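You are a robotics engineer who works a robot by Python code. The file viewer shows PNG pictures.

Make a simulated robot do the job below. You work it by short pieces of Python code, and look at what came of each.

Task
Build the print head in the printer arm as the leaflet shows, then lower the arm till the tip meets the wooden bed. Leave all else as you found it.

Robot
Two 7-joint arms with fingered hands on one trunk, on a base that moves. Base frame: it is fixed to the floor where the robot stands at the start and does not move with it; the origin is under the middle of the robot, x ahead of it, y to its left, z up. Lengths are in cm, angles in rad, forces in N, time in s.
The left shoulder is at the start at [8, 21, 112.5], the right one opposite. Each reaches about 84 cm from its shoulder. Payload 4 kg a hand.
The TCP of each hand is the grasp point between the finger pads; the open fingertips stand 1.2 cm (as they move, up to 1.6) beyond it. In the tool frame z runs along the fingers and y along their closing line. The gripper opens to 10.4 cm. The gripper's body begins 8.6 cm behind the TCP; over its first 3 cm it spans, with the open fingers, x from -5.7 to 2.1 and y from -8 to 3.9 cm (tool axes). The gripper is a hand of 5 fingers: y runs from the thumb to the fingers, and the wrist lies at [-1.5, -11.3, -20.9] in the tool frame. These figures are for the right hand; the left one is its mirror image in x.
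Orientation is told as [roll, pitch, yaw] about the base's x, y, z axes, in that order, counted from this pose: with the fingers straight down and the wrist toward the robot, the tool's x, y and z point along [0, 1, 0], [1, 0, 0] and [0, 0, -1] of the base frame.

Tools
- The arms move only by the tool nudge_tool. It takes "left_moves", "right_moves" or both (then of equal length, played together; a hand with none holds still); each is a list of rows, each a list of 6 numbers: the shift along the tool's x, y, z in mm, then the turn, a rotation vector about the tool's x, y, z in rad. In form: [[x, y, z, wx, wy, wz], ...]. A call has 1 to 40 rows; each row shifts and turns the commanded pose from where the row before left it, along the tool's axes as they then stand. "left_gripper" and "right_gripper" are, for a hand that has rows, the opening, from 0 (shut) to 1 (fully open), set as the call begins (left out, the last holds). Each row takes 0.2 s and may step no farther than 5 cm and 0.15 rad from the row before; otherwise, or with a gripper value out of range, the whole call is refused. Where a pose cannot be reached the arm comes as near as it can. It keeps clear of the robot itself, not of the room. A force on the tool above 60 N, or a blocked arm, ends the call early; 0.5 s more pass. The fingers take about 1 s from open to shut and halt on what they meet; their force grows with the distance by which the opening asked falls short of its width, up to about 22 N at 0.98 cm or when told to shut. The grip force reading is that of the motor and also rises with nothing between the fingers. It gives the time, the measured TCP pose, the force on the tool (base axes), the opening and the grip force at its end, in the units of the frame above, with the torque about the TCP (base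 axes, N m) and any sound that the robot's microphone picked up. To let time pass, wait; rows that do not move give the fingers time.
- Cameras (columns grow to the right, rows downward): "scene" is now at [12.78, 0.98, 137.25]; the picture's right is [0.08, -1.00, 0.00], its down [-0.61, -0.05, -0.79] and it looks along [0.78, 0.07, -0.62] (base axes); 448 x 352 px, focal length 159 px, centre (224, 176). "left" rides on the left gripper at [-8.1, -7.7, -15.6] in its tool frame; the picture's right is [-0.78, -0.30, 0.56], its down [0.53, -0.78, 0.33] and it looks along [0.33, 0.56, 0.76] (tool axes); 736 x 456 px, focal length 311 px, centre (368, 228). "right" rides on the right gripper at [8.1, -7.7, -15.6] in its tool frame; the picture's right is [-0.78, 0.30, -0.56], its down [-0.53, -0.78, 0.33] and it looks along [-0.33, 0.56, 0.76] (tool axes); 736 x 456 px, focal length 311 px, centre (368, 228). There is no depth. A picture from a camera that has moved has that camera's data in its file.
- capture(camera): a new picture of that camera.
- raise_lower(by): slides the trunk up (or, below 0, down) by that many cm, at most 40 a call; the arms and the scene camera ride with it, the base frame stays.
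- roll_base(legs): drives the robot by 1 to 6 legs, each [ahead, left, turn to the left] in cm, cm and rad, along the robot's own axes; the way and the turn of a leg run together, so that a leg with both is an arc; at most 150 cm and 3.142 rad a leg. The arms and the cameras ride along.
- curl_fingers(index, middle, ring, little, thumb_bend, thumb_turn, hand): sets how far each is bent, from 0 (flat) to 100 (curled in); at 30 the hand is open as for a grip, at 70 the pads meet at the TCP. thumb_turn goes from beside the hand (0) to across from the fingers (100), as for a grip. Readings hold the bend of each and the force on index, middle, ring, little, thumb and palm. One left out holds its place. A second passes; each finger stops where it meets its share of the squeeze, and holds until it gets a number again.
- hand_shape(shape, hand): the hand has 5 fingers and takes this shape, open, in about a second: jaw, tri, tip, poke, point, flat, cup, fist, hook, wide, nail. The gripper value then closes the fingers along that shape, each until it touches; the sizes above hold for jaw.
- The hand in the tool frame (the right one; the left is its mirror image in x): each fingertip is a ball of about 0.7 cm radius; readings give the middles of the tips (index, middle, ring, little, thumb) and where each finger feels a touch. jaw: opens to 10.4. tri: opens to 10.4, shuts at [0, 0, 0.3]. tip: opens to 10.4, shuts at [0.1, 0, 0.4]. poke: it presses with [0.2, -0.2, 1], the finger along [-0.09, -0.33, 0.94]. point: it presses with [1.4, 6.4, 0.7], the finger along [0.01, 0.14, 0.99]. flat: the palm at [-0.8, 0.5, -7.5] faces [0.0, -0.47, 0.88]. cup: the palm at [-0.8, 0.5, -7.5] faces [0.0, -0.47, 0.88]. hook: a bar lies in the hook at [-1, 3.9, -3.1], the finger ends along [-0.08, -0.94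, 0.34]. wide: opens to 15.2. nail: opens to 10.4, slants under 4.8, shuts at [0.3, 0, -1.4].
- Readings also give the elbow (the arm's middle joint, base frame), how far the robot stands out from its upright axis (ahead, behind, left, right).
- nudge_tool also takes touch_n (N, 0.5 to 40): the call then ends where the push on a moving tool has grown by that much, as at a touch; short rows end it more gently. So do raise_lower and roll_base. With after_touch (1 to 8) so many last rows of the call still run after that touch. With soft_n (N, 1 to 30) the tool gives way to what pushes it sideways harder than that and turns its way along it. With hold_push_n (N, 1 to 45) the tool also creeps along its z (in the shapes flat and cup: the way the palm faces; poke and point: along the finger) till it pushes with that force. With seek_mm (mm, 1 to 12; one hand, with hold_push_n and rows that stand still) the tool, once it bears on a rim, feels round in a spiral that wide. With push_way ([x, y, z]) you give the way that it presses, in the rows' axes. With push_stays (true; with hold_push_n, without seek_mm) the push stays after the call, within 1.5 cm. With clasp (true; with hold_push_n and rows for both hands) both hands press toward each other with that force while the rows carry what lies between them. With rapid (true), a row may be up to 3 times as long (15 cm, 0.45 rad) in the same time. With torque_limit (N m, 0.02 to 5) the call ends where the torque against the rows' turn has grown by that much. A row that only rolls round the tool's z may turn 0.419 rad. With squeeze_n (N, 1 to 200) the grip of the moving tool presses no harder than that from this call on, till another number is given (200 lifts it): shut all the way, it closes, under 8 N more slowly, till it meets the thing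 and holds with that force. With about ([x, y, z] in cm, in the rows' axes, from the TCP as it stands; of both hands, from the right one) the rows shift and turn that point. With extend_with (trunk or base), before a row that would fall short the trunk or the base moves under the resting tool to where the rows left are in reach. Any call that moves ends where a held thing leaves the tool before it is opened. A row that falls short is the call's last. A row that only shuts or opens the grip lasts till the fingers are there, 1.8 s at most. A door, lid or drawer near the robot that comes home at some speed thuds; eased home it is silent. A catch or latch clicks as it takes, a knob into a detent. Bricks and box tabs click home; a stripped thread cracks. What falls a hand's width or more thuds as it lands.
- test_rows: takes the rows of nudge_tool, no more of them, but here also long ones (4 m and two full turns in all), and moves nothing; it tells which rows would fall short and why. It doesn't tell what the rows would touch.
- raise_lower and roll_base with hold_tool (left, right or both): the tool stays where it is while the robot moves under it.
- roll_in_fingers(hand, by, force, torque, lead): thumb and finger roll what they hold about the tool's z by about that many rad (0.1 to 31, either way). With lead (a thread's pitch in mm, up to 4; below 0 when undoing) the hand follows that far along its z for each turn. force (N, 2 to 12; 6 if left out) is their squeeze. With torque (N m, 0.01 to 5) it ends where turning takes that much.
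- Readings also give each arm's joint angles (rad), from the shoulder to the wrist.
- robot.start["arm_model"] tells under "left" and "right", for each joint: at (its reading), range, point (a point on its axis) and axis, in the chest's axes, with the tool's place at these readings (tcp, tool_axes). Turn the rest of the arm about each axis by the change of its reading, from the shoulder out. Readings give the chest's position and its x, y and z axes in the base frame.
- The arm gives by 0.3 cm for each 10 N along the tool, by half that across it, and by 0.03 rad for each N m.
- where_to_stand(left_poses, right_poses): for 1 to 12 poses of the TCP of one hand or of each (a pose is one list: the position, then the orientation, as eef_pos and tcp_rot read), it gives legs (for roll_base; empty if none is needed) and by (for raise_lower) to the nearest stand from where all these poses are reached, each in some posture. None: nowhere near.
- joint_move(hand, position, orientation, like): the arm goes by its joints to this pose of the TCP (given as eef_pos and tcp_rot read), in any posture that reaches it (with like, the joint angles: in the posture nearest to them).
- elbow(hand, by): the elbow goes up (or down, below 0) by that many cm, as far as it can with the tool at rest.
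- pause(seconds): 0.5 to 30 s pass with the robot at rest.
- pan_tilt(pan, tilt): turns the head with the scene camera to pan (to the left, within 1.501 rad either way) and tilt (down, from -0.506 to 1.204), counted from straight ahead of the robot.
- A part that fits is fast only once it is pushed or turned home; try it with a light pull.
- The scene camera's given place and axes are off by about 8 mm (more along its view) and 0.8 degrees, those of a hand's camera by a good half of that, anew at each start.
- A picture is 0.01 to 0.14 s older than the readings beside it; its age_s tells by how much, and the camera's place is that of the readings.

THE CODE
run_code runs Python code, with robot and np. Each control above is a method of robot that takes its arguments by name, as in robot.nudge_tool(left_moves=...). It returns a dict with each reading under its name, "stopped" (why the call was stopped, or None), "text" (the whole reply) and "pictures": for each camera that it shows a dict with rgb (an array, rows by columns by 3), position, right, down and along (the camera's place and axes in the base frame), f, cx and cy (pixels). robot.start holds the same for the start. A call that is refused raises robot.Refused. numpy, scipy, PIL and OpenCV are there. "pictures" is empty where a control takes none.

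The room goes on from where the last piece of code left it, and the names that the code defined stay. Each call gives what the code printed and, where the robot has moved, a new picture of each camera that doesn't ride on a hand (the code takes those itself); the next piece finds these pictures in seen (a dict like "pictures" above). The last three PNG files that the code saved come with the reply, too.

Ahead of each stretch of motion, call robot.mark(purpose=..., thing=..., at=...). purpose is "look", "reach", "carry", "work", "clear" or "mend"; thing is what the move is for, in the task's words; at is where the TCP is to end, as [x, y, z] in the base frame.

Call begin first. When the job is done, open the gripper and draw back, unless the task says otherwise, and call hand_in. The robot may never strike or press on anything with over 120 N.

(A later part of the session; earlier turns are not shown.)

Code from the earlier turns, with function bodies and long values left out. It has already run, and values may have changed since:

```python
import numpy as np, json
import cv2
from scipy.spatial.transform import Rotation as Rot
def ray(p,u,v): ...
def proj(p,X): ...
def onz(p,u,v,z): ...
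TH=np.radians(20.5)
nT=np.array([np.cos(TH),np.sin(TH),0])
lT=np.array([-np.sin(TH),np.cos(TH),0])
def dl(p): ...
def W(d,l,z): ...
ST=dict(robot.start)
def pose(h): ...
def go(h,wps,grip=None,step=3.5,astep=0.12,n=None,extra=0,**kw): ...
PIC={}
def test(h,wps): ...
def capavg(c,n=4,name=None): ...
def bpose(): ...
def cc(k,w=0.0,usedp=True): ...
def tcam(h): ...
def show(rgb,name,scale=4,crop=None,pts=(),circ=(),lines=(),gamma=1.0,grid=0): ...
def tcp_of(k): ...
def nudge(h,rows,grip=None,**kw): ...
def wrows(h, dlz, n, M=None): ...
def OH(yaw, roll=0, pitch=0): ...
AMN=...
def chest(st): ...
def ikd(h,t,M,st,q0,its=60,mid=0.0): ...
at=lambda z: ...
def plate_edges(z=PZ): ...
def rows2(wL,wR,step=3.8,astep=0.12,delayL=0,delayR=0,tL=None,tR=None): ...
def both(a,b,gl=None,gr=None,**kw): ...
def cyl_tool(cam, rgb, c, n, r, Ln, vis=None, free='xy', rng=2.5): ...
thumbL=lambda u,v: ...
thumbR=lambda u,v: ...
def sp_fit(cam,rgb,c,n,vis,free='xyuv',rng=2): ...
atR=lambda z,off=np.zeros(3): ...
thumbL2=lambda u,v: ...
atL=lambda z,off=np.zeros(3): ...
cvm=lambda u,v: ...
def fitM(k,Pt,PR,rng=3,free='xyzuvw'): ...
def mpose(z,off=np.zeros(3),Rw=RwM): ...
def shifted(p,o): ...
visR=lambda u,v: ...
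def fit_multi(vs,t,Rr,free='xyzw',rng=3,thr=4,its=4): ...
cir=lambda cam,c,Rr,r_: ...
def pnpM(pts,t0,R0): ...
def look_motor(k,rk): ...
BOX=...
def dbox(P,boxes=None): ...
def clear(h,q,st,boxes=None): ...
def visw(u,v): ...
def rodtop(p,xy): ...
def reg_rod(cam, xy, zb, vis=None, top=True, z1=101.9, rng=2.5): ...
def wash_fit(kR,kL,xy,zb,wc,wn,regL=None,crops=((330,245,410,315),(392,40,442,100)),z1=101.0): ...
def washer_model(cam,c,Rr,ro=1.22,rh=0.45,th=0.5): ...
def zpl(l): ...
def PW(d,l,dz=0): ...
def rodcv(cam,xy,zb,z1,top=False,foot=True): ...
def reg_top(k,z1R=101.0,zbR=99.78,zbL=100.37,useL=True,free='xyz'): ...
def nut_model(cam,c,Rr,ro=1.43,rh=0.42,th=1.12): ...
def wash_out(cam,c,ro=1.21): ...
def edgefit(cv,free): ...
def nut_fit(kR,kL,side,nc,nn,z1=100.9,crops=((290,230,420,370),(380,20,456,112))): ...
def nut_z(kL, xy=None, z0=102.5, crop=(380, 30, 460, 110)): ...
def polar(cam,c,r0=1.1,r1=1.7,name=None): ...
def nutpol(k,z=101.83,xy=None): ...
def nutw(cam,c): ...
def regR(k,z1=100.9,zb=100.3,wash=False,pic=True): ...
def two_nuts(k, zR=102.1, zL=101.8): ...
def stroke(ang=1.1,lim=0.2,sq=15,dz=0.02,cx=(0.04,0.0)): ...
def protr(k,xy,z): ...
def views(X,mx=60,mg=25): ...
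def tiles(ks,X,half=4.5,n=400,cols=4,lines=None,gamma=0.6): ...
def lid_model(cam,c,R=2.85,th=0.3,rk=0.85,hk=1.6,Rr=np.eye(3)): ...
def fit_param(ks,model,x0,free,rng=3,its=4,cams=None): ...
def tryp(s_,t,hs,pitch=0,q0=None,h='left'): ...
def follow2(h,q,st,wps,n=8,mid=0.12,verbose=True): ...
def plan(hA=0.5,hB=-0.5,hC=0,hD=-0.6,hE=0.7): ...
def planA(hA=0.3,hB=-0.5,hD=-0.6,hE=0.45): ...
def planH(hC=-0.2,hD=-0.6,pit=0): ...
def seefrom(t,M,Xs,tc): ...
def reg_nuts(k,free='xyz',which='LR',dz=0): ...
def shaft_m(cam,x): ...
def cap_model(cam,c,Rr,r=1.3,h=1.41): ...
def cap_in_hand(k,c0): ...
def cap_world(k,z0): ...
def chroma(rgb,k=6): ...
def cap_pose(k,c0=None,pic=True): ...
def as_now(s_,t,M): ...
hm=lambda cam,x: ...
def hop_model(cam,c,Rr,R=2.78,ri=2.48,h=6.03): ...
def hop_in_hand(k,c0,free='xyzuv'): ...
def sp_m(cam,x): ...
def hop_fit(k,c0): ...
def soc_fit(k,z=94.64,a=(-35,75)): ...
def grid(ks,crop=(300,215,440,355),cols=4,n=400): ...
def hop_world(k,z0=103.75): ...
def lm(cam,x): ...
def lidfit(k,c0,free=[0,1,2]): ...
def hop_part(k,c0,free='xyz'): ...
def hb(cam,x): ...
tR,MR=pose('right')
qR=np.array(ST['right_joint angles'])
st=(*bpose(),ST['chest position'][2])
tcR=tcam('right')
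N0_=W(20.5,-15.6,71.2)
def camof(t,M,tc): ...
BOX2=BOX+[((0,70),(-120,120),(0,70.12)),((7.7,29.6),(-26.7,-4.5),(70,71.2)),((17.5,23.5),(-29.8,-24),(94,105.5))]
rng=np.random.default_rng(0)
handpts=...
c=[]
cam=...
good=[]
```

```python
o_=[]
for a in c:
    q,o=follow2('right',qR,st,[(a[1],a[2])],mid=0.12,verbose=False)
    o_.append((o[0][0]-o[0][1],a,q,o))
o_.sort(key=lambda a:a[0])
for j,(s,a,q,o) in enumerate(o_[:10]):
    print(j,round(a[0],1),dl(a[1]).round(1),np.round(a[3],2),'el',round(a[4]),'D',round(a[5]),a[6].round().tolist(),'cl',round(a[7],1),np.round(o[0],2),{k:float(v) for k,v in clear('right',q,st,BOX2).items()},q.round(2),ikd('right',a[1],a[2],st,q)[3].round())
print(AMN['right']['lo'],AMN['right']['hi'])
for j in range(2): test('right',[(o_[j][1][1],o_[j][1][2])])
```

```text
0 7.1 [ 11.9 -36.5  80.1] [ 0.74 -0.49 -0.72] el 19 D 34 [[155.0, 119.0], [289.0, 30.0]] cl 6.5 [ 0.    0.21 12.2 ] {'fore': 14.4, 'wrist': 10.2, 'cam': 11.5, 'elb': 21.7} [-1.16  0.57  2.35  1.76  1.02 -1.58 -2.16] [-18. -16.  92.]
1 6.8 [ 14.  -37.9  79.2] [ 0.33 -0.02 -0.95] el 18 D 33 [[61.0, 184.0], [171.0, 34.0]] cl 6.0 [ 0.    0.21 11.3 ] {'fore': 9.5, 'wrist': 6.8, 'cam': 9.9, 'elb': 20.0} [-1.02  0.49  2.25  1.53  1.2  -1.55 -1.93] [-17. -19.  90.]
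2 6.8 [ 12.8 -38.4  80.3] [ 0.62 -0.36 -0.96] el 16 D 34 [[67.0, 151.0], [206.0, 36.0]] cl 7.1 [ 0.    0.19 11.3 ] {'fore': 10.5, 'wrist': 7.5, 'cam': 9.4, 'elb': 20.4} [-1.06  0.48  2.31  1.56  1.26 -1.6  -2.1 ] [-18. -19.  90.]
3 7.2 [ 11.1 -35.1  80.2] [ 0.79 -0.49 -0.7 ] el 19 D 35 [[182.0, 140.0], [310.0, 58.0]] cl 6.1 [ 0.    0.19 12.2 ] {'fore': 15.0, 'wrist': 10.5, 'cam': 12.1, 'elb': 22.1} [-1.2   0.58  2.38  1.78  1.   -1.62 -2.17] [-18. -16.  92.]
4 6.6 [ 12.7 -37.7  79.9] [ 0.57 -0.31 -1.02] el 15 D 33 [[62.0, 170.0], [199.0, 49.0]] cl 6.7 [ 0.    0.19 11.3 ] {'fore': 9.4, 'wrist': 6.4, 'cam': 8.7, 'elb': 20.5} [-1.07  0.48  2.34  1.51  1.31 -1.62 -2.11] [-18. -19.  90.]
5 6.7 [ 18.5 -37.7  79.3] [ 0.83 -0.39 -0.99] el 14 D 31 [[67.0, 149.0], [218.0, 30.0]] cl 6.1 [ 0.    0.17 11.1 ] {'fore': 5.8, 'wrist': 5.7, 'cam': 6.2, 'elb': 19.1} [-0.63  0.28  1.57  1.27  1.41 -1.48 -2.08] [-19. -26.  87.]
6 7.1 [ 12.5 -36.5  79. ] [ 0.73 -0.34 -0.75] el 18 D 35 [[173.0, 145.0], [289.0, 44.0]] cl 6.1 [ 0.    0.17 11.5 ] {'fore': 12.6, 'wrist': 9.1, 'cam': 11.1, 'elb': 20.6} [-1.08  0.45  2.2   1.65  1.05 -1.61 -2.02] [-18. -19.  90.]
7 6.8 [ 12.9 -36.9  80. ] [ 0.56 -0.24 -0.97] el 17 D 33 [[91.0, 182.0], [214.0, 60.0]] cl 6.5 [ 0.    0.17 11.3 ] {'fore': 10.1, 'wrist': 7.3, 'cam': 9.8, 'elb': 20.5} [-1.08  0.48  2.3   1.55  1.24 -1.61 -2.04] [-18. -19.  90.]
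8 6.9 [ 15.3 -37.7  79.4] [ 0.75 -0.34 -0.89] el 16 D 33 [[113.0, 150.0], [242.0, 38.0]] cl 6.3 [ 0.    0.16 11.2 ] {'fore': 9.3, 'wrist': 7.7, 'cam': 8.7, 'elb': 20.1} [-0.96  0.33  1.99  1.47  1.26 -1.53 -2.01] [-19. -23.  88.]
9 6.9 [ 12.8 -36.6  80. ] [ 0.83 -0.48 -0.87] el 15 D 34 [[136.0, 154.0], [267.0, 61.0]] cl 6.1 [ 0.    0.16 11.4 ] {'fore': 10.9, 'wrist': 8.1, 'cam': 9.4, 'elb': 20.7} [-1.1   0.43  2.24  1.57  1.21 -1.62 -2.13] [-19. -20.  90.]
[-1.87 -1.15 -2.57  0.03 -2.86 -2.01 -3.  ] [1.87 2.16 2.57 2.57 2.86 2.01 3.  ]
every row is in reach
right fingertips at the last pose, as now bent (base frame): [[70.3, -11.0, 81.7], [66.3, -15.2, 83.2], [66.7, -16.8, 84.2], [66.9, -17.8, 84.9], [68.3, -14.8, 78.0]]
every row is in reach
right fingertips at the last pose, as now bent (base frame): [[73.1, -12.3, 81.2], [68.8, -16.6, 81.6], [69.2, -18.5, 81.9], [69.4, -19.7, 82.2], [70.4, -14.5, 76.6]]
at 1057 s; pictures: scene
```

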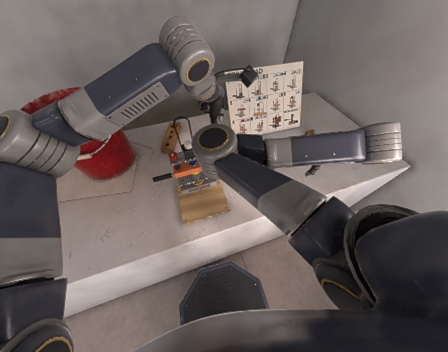

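```python
MB=OH(-0.25,-0.25,0)
wps=[(W(21,-6,109.5),OH(-0.35,-0.12)),(W(24.5,2.5,103),OH(-0.27,-0.22)),(W(27,0.8,89.5),MB)]
q=np.array(ST['left_joint angles'])
q_,o=follow2('left',q,st,wps+[(W(27,0,86.4),MB)],mid=0.05);print(clear('left',q_,st,BOX2))
follow2('left',q_,st,[(W(27,0,82),MB)],mid=0.05)
if max(a[0] for a in o)<0.3 and min(a[2] for a in o)>2:
    robot.mark(purpose='reach',thing='bar of the printer arm',at=[float(x) for x in W(27,0,86.4)])
    r=go('left',wps,grip=0.0,step=3.6,squeeze_n=20)
    print(r['left_fingertips'],r['left_joint angles'])
    p=capavg('left',4,'Lb0');show(p['rgb'],'a.png',2,gamma=0.6)
```

```text
[ 21.  -6. 110.] err 0.0 mg 0.43 clr 13.1 [ 0.65  1.63 -1.11  1.68  1.32 -1.48  0.78] [  3.  27. 117.]
[ 24.   3. 103.] err 0.0 mg 0.56 clr 16.2 [ 0.9   1.44 -1.2   1.66  1.31 -1.3   0.59] [ -3.  33. 112.]
[27.  1. 90.] err 0.0 mg 0.74 clr 6.7 [ 0.86  1.15 -1.39  1.56  1.05 -1.05  0.55] [ -4.  30. 104.]
[27.  0. 86.] err 0.0 mg 0.96 clr 4.3 [ 0.84  1.05 -1.39  1.53  0.96 -1.03  0.52] [ -4.  29. 101.]
{'fore': np.float64(13.4), 'wrist': np.float64(8.5), 'cam': np.float64(4.3), 'elb': np.float64(24.9)}
[27.  0. 82.] err 0.0 mg 0.99 clr 3.3 [ 0.84  0.93 -1.38  1.47  0.88 -0.97  0.45] [-6. 28. 98.]
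left stop:  | dlz [26.94  1.16 89.84] rot [-0.246, 0.001, -0.252] F [0.6, -0.2, 0.6] M [0.02, 0.02, -0.01] open 0.01 grip 20.5 t 1060.7
[[-0.42, 0.3, 0.39], [0.68, 0.2, 0.33], [2.54, -0.38, -6.45], [3.76, -0.47, -7.11], [0.17, -0.41, 0.21]] [0.892, 1.134, -1.37, 1.6, 1.031, -1.084, 0.548]
at 1061 s; pictures: scene, a.png
```

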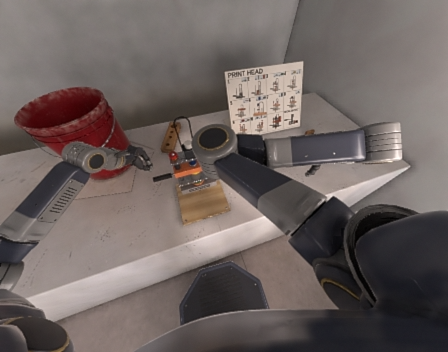

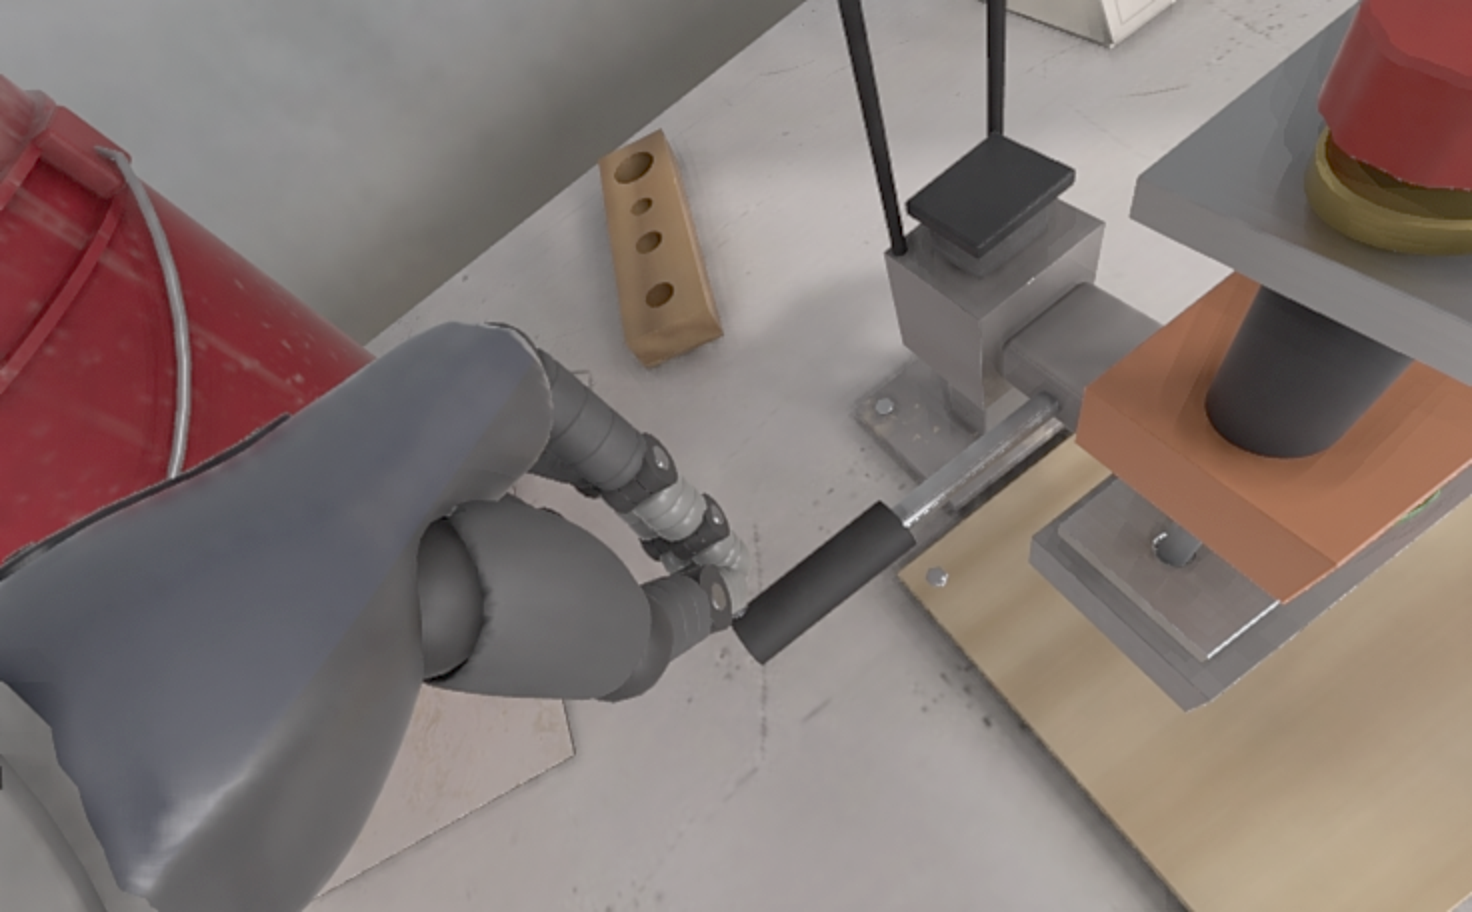

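```python
def barm(cam,x):
    # x: d,z,r of a rod along l
    out=[]
    for sg in (1,-1):
        Pm=np.array([W(x[0],l_,x[1]) for l_ in np.linspace(-3.8,1.9,14)]);v=Pm-cam['position'];n_=np.cross(lT,v);n_/=np.linalg.norm(n_,axis=1,keepdims=True)
        out.append((Pm+sg*x[2]*n_,np.tile(lT,(14,1))))
    return out
cA,cB_=cc('Ll0',0.3),cc('Lb0',0.3)
def tri2(ca,ua,cb,ub):
    o1,d1=ray(ca,*ua);o2,d2=ray(cb,*ub);s=np.linalg.lstsq(np.c_[d1,-d2],o2-o1,rcond=None)[0];return (o1+s[0]*d1+o2+s[1]*d2)/2,np.linalg.norm(o1+s[0]*d1-o2-s[1]*d2)
for ua,ub in (((827/1.6,390/1.6),(747/2,643/2)),((935/1.6,357/1.6),(897/2,523/2))):
    X_,e=tri2(cA,ua,cB_,ub);print(dl(X_),round(e,2))
x,e,n=fit_param(None,barm,[dl(X_)[0],dl(X_)[2],1.0],[0,1,2],cams=[cA,cB_]);print(x.round(2),e,n);BAR=x.copy()
print('camera',dl(cB_['position']))
tRl,MRl=W(13,-37.5,80.3),OH(0.6,-0.27,-0.93)
wpsR=[(W(8,-45,90),OH(0.15,-0.12,-0.5)),(tRl,MRl)]
follow2('right',qR,st,wpsR,mid=0.05);rr=test('right',wpsR)
print(proj(camof(tRl,MRl,tcR),np.array([N0_,N0_+[0,0,14]])).round(),dbox(handpts@MRl.T+tRl,BOX2))
```

```text
[27.76  2.79 82.29] 0.17
[26.97 -4.65 84.15] 0.12
[28.04 81.51  1.17] 0.12 56
camera [ 18.65  -1.31 106.25]
[  8. -45.  90.] err 0.0 mg 0.12 clr 11.0 [-0.46  1.2   2.07  2.2   0.09 -1.89 -2.02] [  1. -20. 107.]
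[ 13. -38.  80.] err 0.0 mg 0.11 clr 12.6 [-0.99  0.49  2.24  1.57  1.17 -1.65 -2.03] [-17. -19.  90.]
every row is in reach
right fingertips at the last pose, as now bent (base frame): [[71.6, -12.1, 82.4], [67.7, -16.7, 82.9], [68.1, -18.5, 83.5], [68.4, -19.7, 83.9], [69.6, -14.9, 77.9]]
[[ 97. 172.]
 [219.  54.]] 6.842990346915021
at 1061 s; pictures: scene
```

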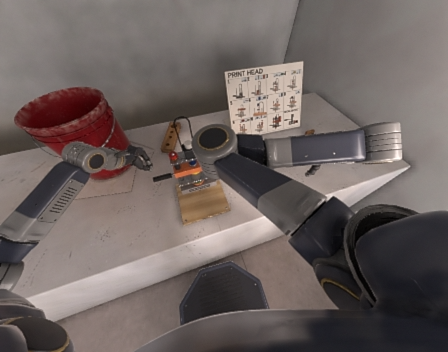

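```python
robot.mark(purpose='look',thing='tip and wooden bed',at=[float(x) for x in tRl])
r=go('right',wpsR,step=3.0,astep=0.12)
print(r['right_joint angles'],dl(np.array(r['right_elbow'])))
p=capavg('right',6,'Rb0');cam=cc('Rb0',0.3)
show(p['rgb'],'a.png',2,gamma=0.7,pts=[tuple(proj(cam,N0_[None])[0])])
u=proj(cam,N0_[None])[0]
show(p['rgb'],'b.png',6,(max(0,u[0]-80),u[1]-120,max(0,u[0]-80)+200,u[1]+40),gamma=0.7,pts=[tuple(u)])
```

```text
right stop:  | dlz [ 12.85 -37.43  80.23] rot [-0.265, -0.928, 0.594] F [-0.5, -0.9, 1.1] M [-0.01, -0.04, 0.04] open 4.09 grip 0.0 t 1063.4
[-0.576, 0.806, 2.32, 1.592, 0.705, -1.993, -2.269] [ -5.54 -20.39  96.31]
at 1063 s; pictures: scene, a.png, b.png
```

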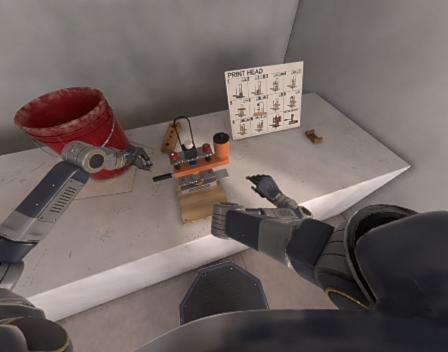

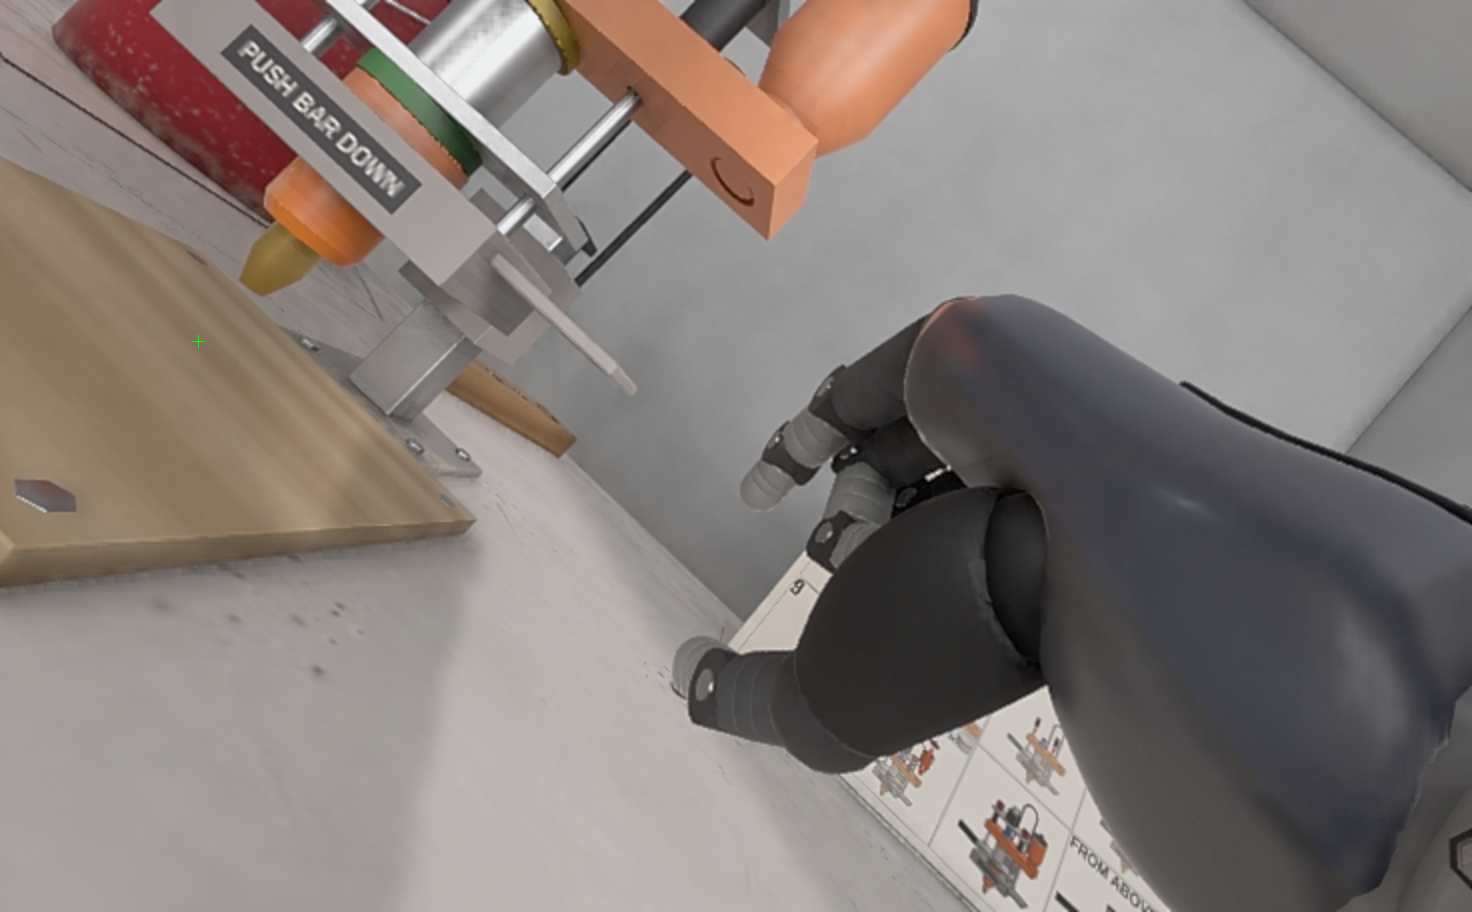

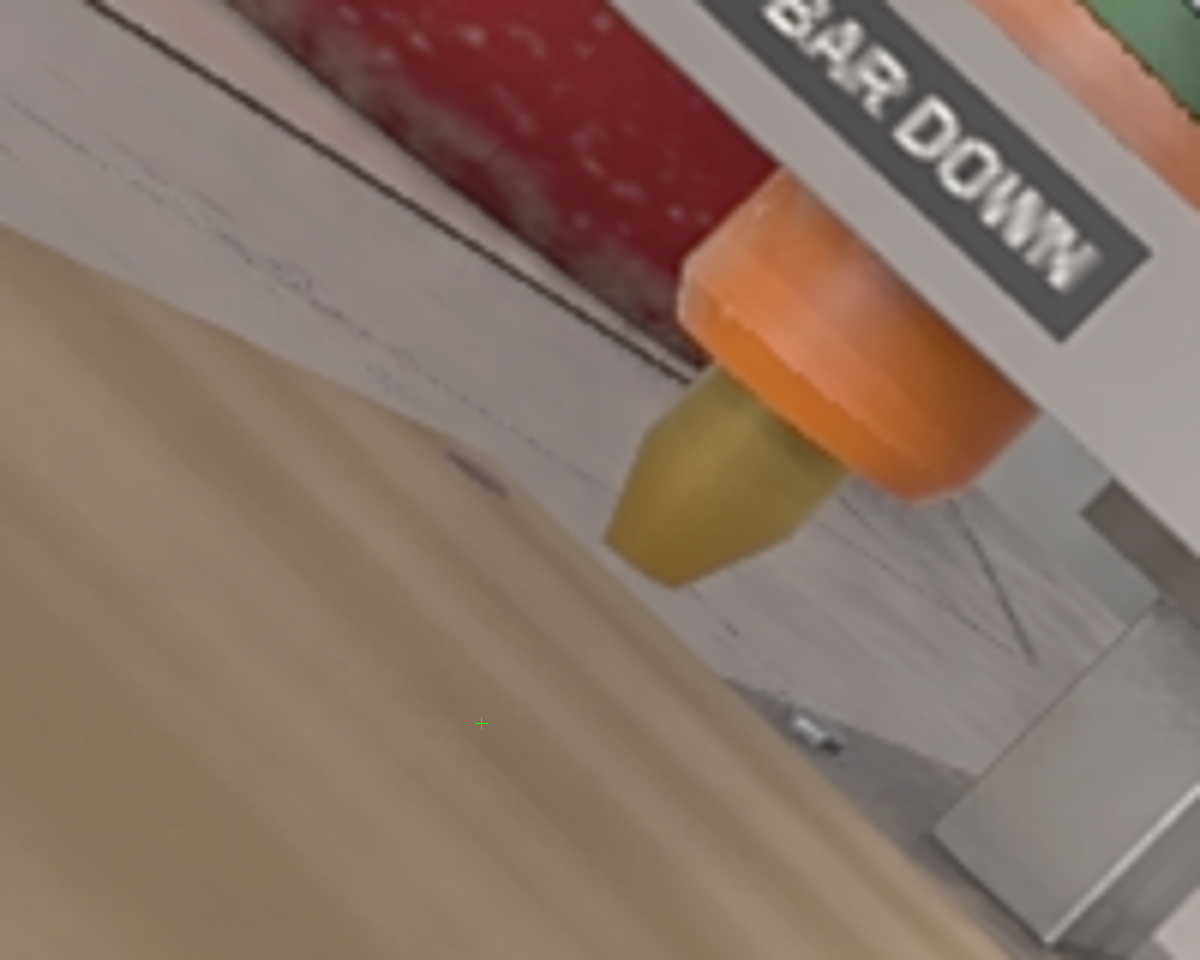

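```python
cam=cc('Rb0',0.3)
def onaxis(cam,u,v,d0=20.5,l0=-15.6):
    o,d=ray(cam,u,v);a=W(d0,l0,0);s=np.linalg.lstsq(np.c_[d,-np.array([0,0,1.])],a-o,rcond=None)[0];return round(s[1],2),round(np.linalg.norm(o+s[0]*d-a-[0,0,s[1]]),2)
x0,y0=int(max(0,u[0]-80)),int(u[1]-120)
print('tip',onaxis(cam,x0+639/6,y0+563/6))
print('bed corner top/bottom',onaxis(cam,476/2,520/2,29.55,-26.65),onaxis(cam,466/2,533/2,29.55,-26.65))
for k in ['RQ4','RP5','RH7','RQ6','RP2','RB5','RO6','LS3']: pass
def barm2(cam,x):
    dz=0 if cam.get('now') else 0.8
    return barm(cam,[x[0],x[1]+dz,x[2]])
cA['now']=cB_['now']=True
ks=['RQ4','RP5','RH7','RB5','RO6','LS3']
x,e,n=fit_param(None,barm2,[27.8,82.3,1.15],[0,1,2],cams=[cA,cB_]+[cc(k,0.3) for k in ks],rng=6,its=6);print(x.round(2),e,n)
tiles(['Ll0','Lb0']+ks,W(27.8,-1,82.5),half=7,lines=lambda cam:[[tuple(q) for q in proj(cam,c_[0])] for c_ in barm(cam,[x[0],x[1]+(0 if np.allclose(cam['position'],cA['position']) or np.allclose(cam['position'],cB_['position']) else 0.8),x[2]])]).save('a.png');BAR=x.copy()
```

```text
tip (np.float64(74.24), np.float64(0.05))
bed corner top/bottom (np.float64(71.1), np.float64(0.05)) (np.float64(70.22), np.float64(0.05))
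[28.05 81.49  1.17] 0.13 204
at 1063 s; pictures: a.png
```

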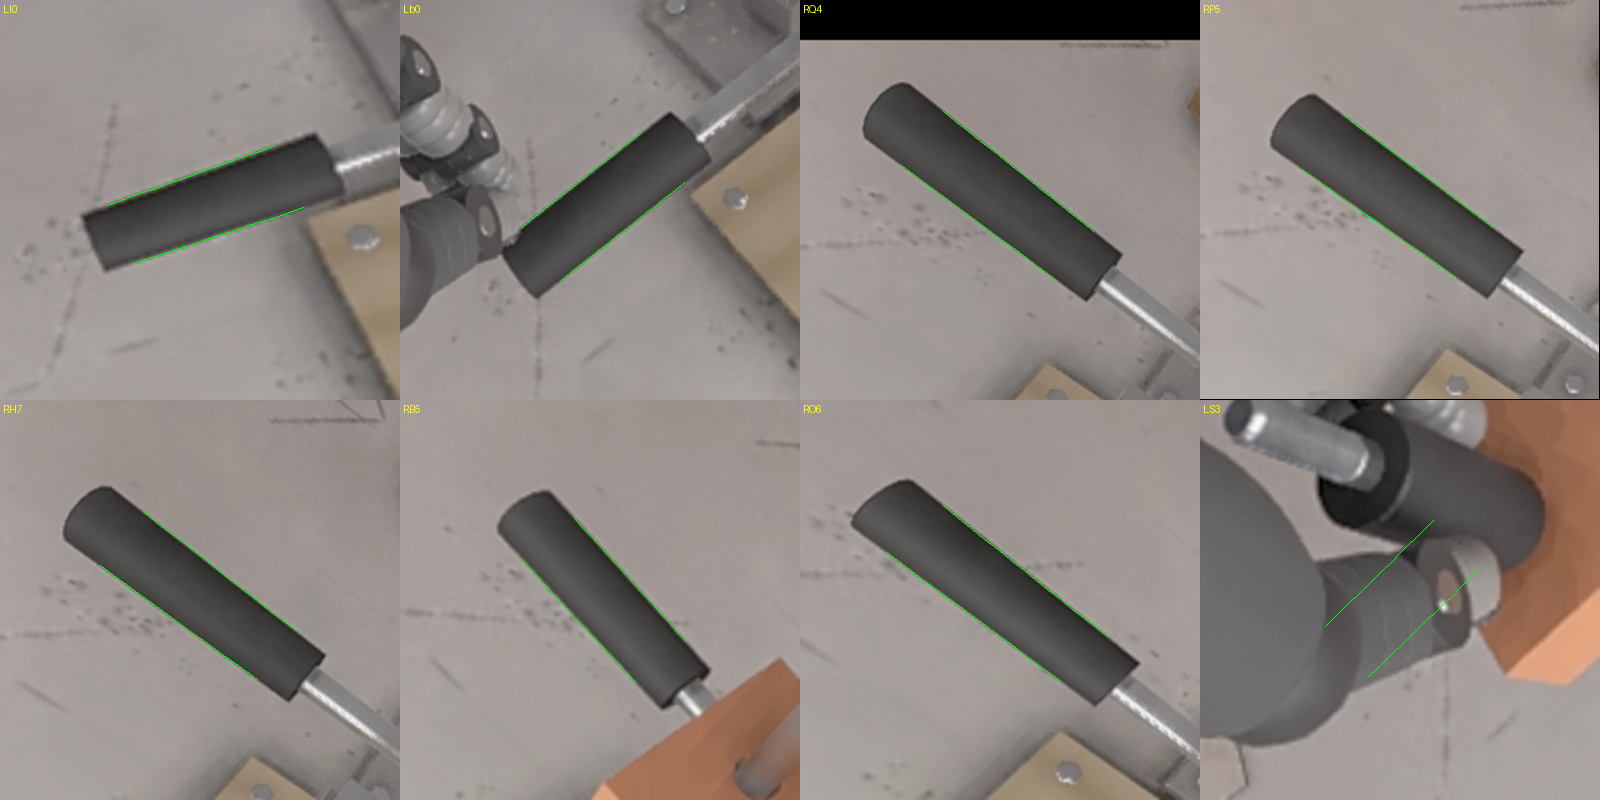

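```python
t,M=pose('left');tt,MM=tcp_of('Lb0');print(dl(t),dl(tt))
PT_=np.array([0.13,-0.05,0.3])
t1=W(28.05,0.2,81.49+1.17+0.7+0.7)-MB@PT_+(t-tt)*0.5
robot.mark(purpose='reach',thing='bar of the printer arm',at=[float(x) for x in t1-[0,0,0.7]])
r=go('left',[(t1,MB)],step=2.0)
p=capavg('left',4,'Lb1');cam=cc('Lb1',0.3);cam['now']=True
tt,MM=tcp_of('Lb1');print('tips mid',dl(tt+MM@PT_),'camera',dl(cam['position']))
x,e,n=fit_param(None,barm2,BAR,[0],cams=[cam]);print(x.round(2),e,n)
show(p['rgb'],'a.png',2,gamma=0.6,lines=[[tuple(q) for q in proj(cam,c_[0])] for c_ in barm(cam,x)])
```

```text
[26.99  1.13 89.86] [26.9   1.12 89.81]
left stop:  | dlz [28.14  0.02 84.09] rot [-0.247, 0.003, -0.252] F [-0.4, 0.2, -0.3] M [-0.03, 0.0, -0.03] open 0.01 grip 19.8 t 1064.4
tips mid [28.19  0.12 83.73] camera [ 19.99  -2.36 100.51]
[28.21 81.49  1.17] 0.14 21
at 1064 s; pictures: scene, a.png
```

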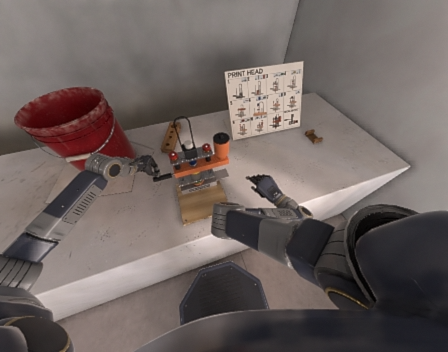

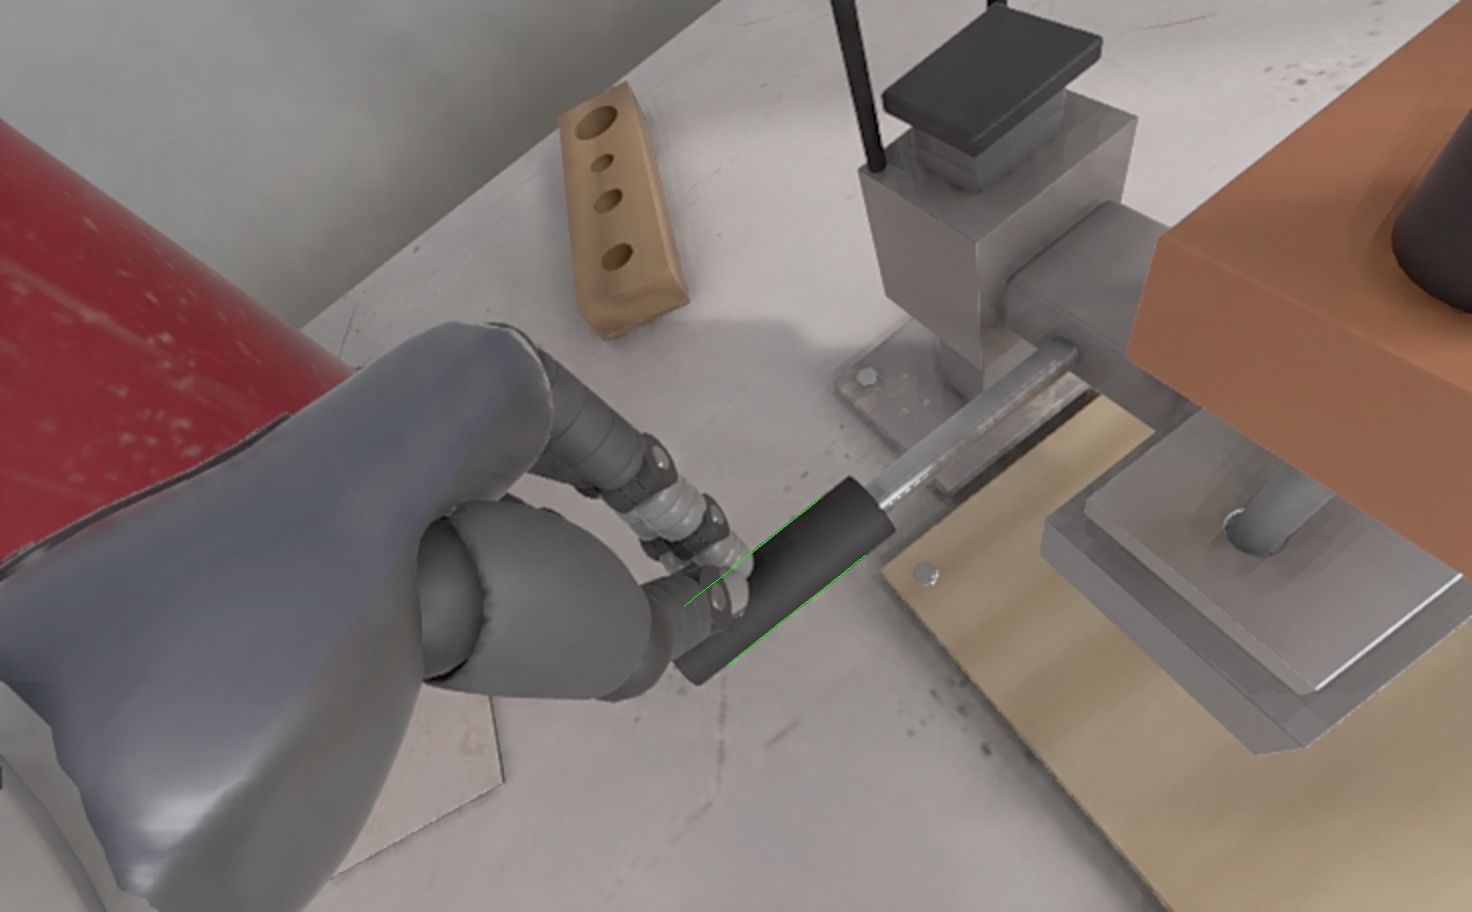

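```python
t,M=pose('left')
robot.mark(purpose='work',thing='bar of the printer arm',at=[float(x) for x in t-[0,0,3.6]])
r=nudge('left',wrows('left',[0,0,-3.5],12),touch_n=34)
print(r['left_finger forces'],r['left_fingertips'])
p=capavg('right',6,'Rb1');cam=cc('Rb1',0.3)
def tipview(k,name):
    cam=cc(k,0.3);u=proj(cam,W(20.5,-15.6,71.1)[None])[0];x0,y0=int(u[0]-50),int(u[1]-70)
    pts=[tuple(proj(cam,W(20.5,-15.6,71.1+h)[None])[0])+('lime' if h==0 else 'cyan',) for h in (0,0.5,1,1.5,2)]
    return show(PIC[k]['rgb'],name,9,(x0,y0,x0+130,y0+100),gamma=0.7,pts=pts),x0,y0
_,x0,y0=tipview('Rb1','a.png')
show(p['rgb'],'b.png',2,gamma=0.7)
```

```text
left stop:  | dlz [28.67 -0.16 82.02] rot [-0.257, -0.019, -0.244] F [2.9, 1.6, 21.0] M [0.08, 0.11, 0.0] open 0.01 grip 4.9 t 1067.3
   left_touch : [None, [1.31, -0.06, 1.09], None, None, [0.35, -0.76, 1.05]]
[0.0, 5.6, 0.0, 0.0, 16.1, 0.1] [[-1.11, 0.58, 0.41], [0.93, 0.15, 0.28], [2.47, -0.67, -5.83], [3.68, -0.79, -6.48], [-0.26, -0.61, 0.33]]
at 1067 s; pictures: scene, a.png, b.png
```

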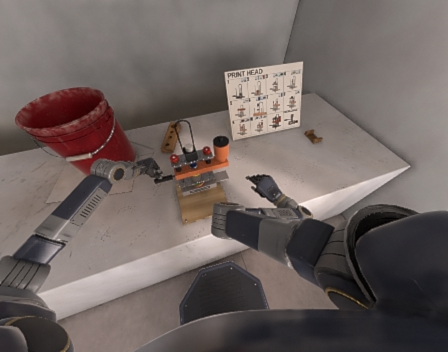

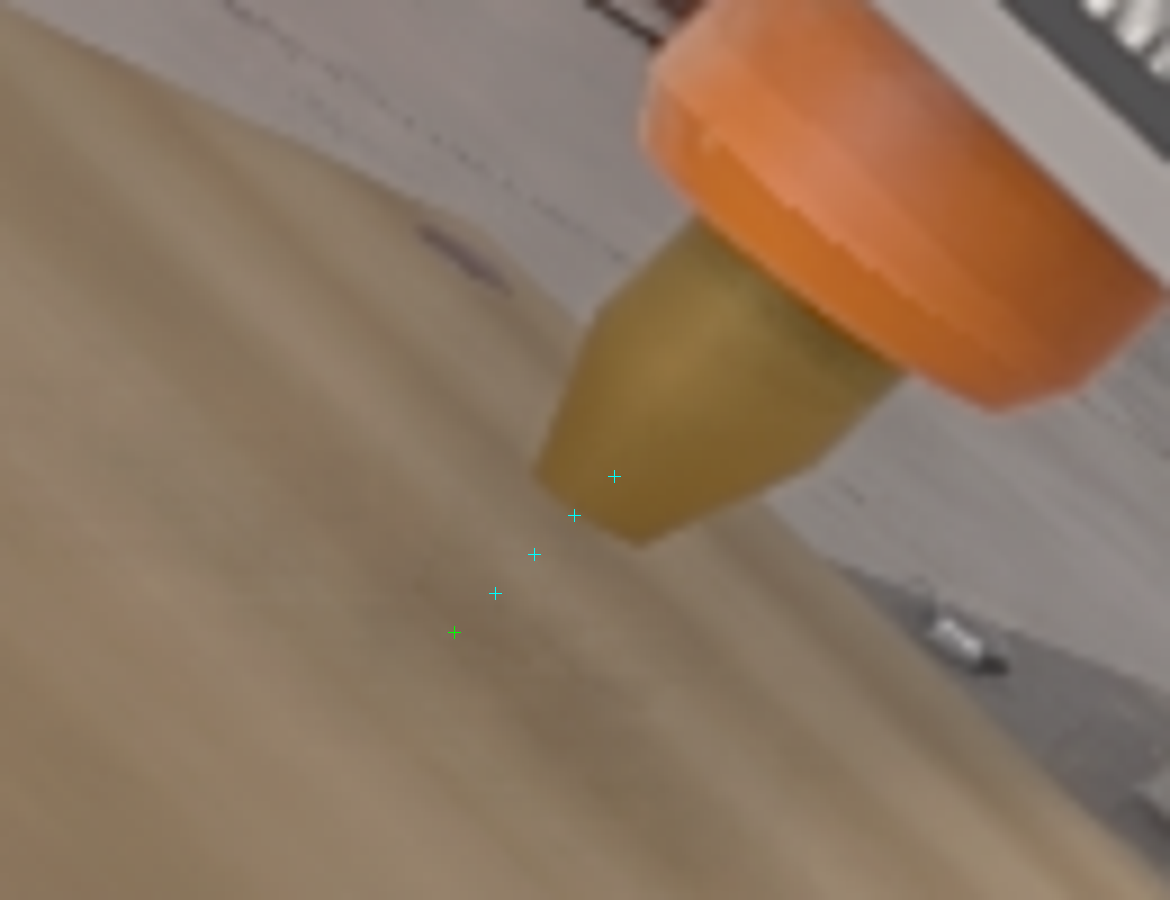

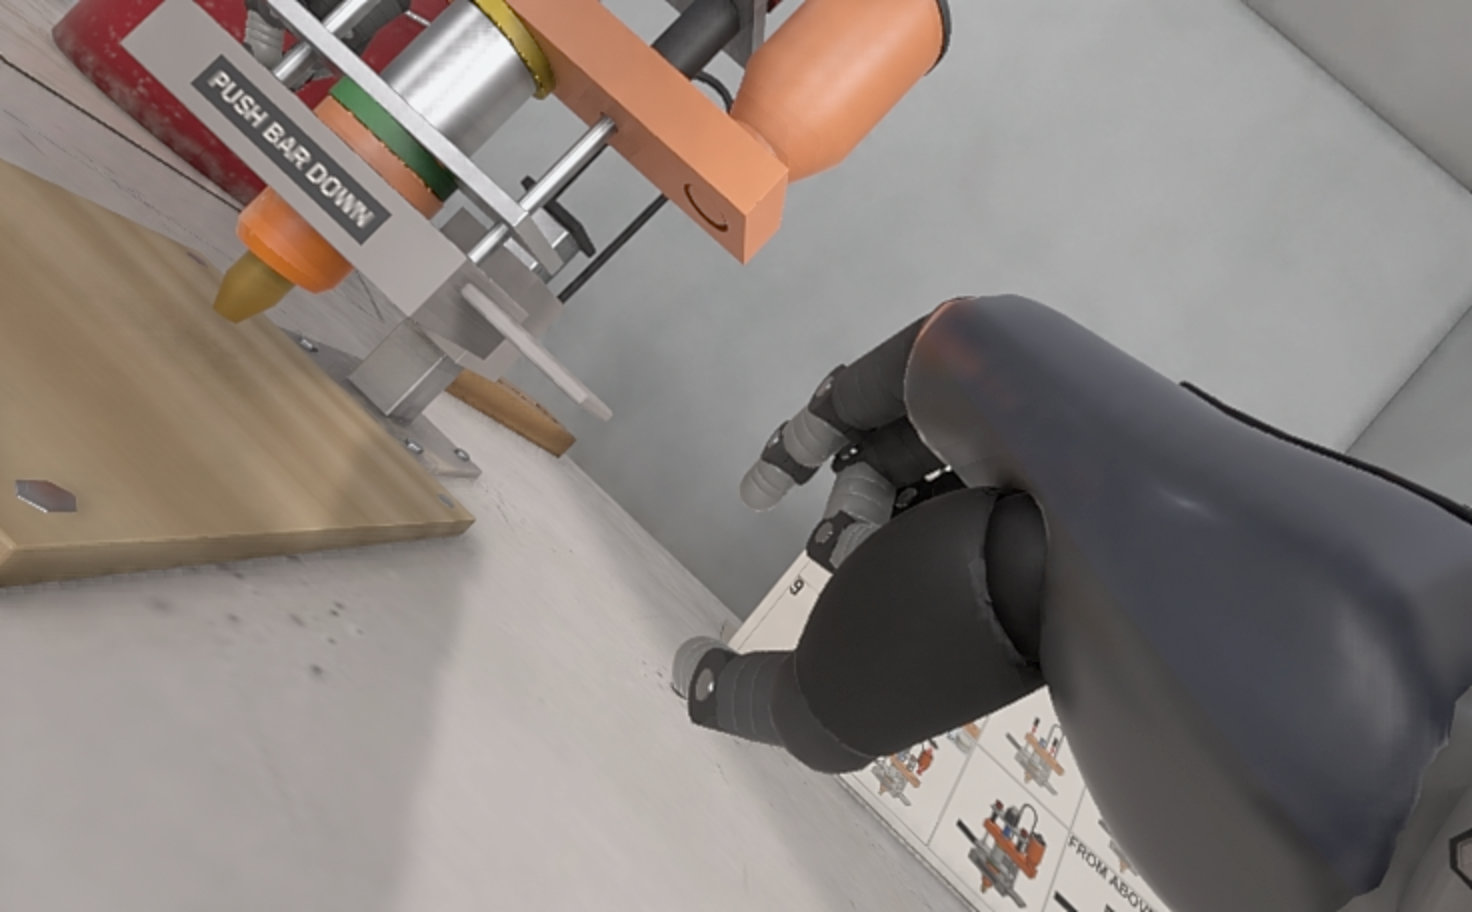

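```python
r=nudge('left',wrows('left',[-0.3,0,-1.35],7),touch_n=7)
print(r['left_finger forces'],r['left_fingertips'])
p=capavg('right',6,'Rb2')
_,x0,y0=tipview('Rb2','a.png')
def armz(k):
    # height change of the arm since Rb0, from the label's shift in the picture
    a=cv2.cvtColor(PIC['Rb0']['rgb'],cv2.COLOR_RGB2GRAY).astype(np.float32);b=cv2.cvtColor(PIC[k]['rgb'],cv2.COLOR_RGB2GRAY).astype(np.float32)
    cam=cc('Rb0',0.3);out=[]
    for (uu,vv,hw,dd) in ((160,60,14,17.0),(160,116,14,19.5)):
        o,d=ray(cam,uu,vv);s=(dd-dl(o)[0])/(d@nT);X=o+s*d
        T=a[vv-hw:vv+hw,uu-hw:uu+hw];best=[]
        for dz in np.arange(0,4.2,0.02):
            du=proj(cam,(X-[0,0,dz])[None])[0]-[uu,vv]
            Pp=cv2.getRectSubPix(b,(2*hw,2*hw),(uu-0.5+du[0],vv-0.5+du[1]));best.append((np.corrcoef(T.ravel(),Pp.ravel())[0,1],dz))
        out.append(np.round(max(best),2).tolist())
    return out
print(armz('Rb1'),armz('Rb2'))
```

```text
left stop: stopped in row 7 (left hand): the force on the tool changed by as much | dlz [28.49  0.01 81.05] rot [-0.252, -0.011, -0.243] F [1.5, 1.9, 1.8] M [0.04, -0.05, -0.05] open 0.01 grip 5.1 t 1069.5
   left_touch : [None, [1.34, 0.11, 1.16], None, None, None]
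[0.0, 2.9, 0.0, 0.0, 0.0, 0.0] [[-1.0, 0.37, 0.43], [0.82, 0.15, 0.42], [2.47, -0.67, -5.83], [3.64, -0.73, -6.53], [-0.17, -0.76, 0.31]]
[[0.95, 1.56], [0.97, 1.58]] [[0.97, 2.7], [0.93, 2.76]]
at 1070 s; pictures: scene, a.png
```

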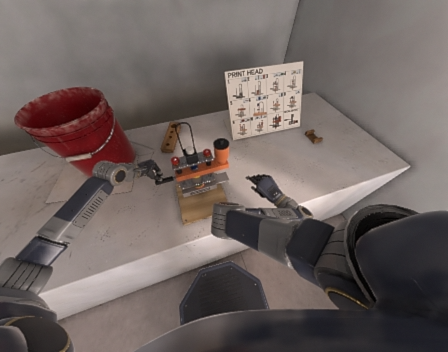

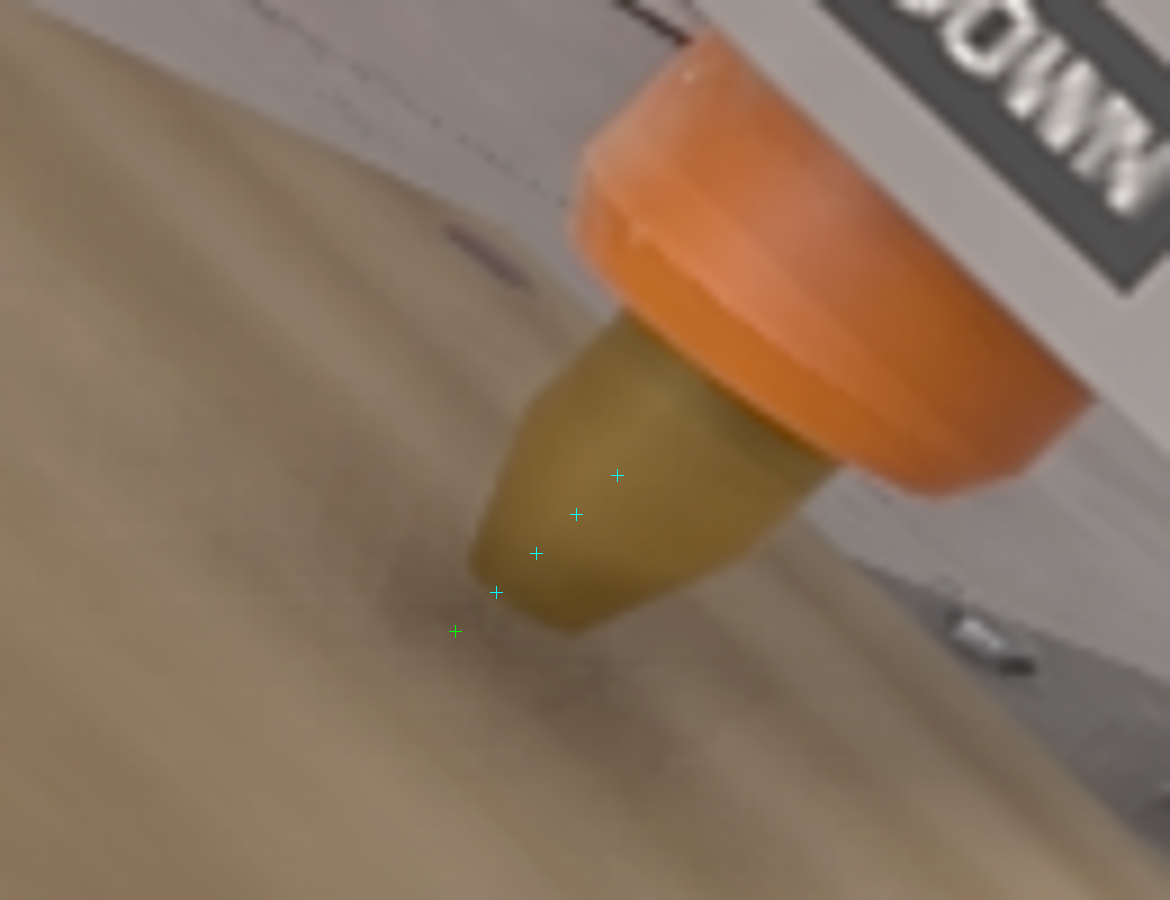

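```python
print(r['text'][:400])
for k in ['Rb0','Rb1','Rb2']:
    cam=cc(k,0.3);print(k,dl(cam['position']),proj(cam,W(20.5,-15.6,71.1)[None]).round(1),proj(cam,W(29.55,-26.65,71.1)[None]).round(1))
g=lambda k:cv2.cvtColor(PIC[k]['rgb'],cv2.COLOR_RGB2GRAY).astype(np.float32)[220:340,0:250]
print(cv2.phaseCorrelate(g('Rb0'),g('Rb2')),cv2.phaseCorrelate(g('Rb0'),g('Rb1')))
cam=cc('Rb0',0.3)
bed=np.array([W(7.7,-4.6,71.1),W(29.55,-4.6,71.1),W(29.55,-26.65,71.1),W(7.7,-26.65,71.1),W(7.7,-4.6,71.1)])
show(PIC['Rb2']['rgb'],'a.png',5,(0,60,300,300),gamma=0.7,lines=[[tuple(q) for q in proj(cam,bed)]],pts=[tuple(proj(cam,W(20.5,-15.6,71.1)[None])[0])])
# bed seen from above in the left camera
for k in ['Lb1','Lb0','Ll0']:
    c_=cc(k,0.3);print(k,proj(c_,bed[:4]).round())
show(PIC['Rb2']['rgb'],'b.png',2,gamma=0.7)
```

```text
time_s: 1069.5
left_eef_pos: [71.83, 26.87, 81.05]
left_tcp_rot: [-0.252, -0.011, 0.115]
left_force: [1.5, 1.9, 1.8]
left_moment: [0.04, -0.05, -0.05]
left_opening: 0.01
left_finger_force: 5.1
left_shape: tri
left_bend: [66.0, 71.0, 98.0, 98.0, 70.0, 100.0]
left_finger forces: [0.0, 2.9, 0.0, 0.0, 0.0, 0.0]
left_fingertips: [[-1.0, 0.37, 0.43], [0.82, 0.15, 0.42], [2.47, -0.67, -5.83], [3.64, -0.7
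Rb0 [ -4.87 -36.19  81.38] [[ 98.3 171.4]] [[238.4 260.3]]
Rb1 [ -4.84 -36.26  81.41] [[ 97.6 171.3]] [[238.  260.2]]
Rb2 [ -4.73 -36.27  81.51] [[ 94.7 171.2]] [[236.2 260.6]]
((-0.5540893698635045, 0.7623752830709662), 0.8868504043579102) ((-0.3398166746604119, 0.0038815561082614636), 0.9754589445749918)
Lb1 [[ 696.  581.]
 [ 441.  287.]
 [ 621.  144.]
 [1001.  335.]]
Lb0 [[646. 511.]
 [449. 287.]
 [601. 166.]
 [879. 324.]]
Ll0 [[664. 403.]
 [577. 238.]
 [783. 171.]
 [980. 370.]]
at 1070 s; pictures: a.png, b.png
```

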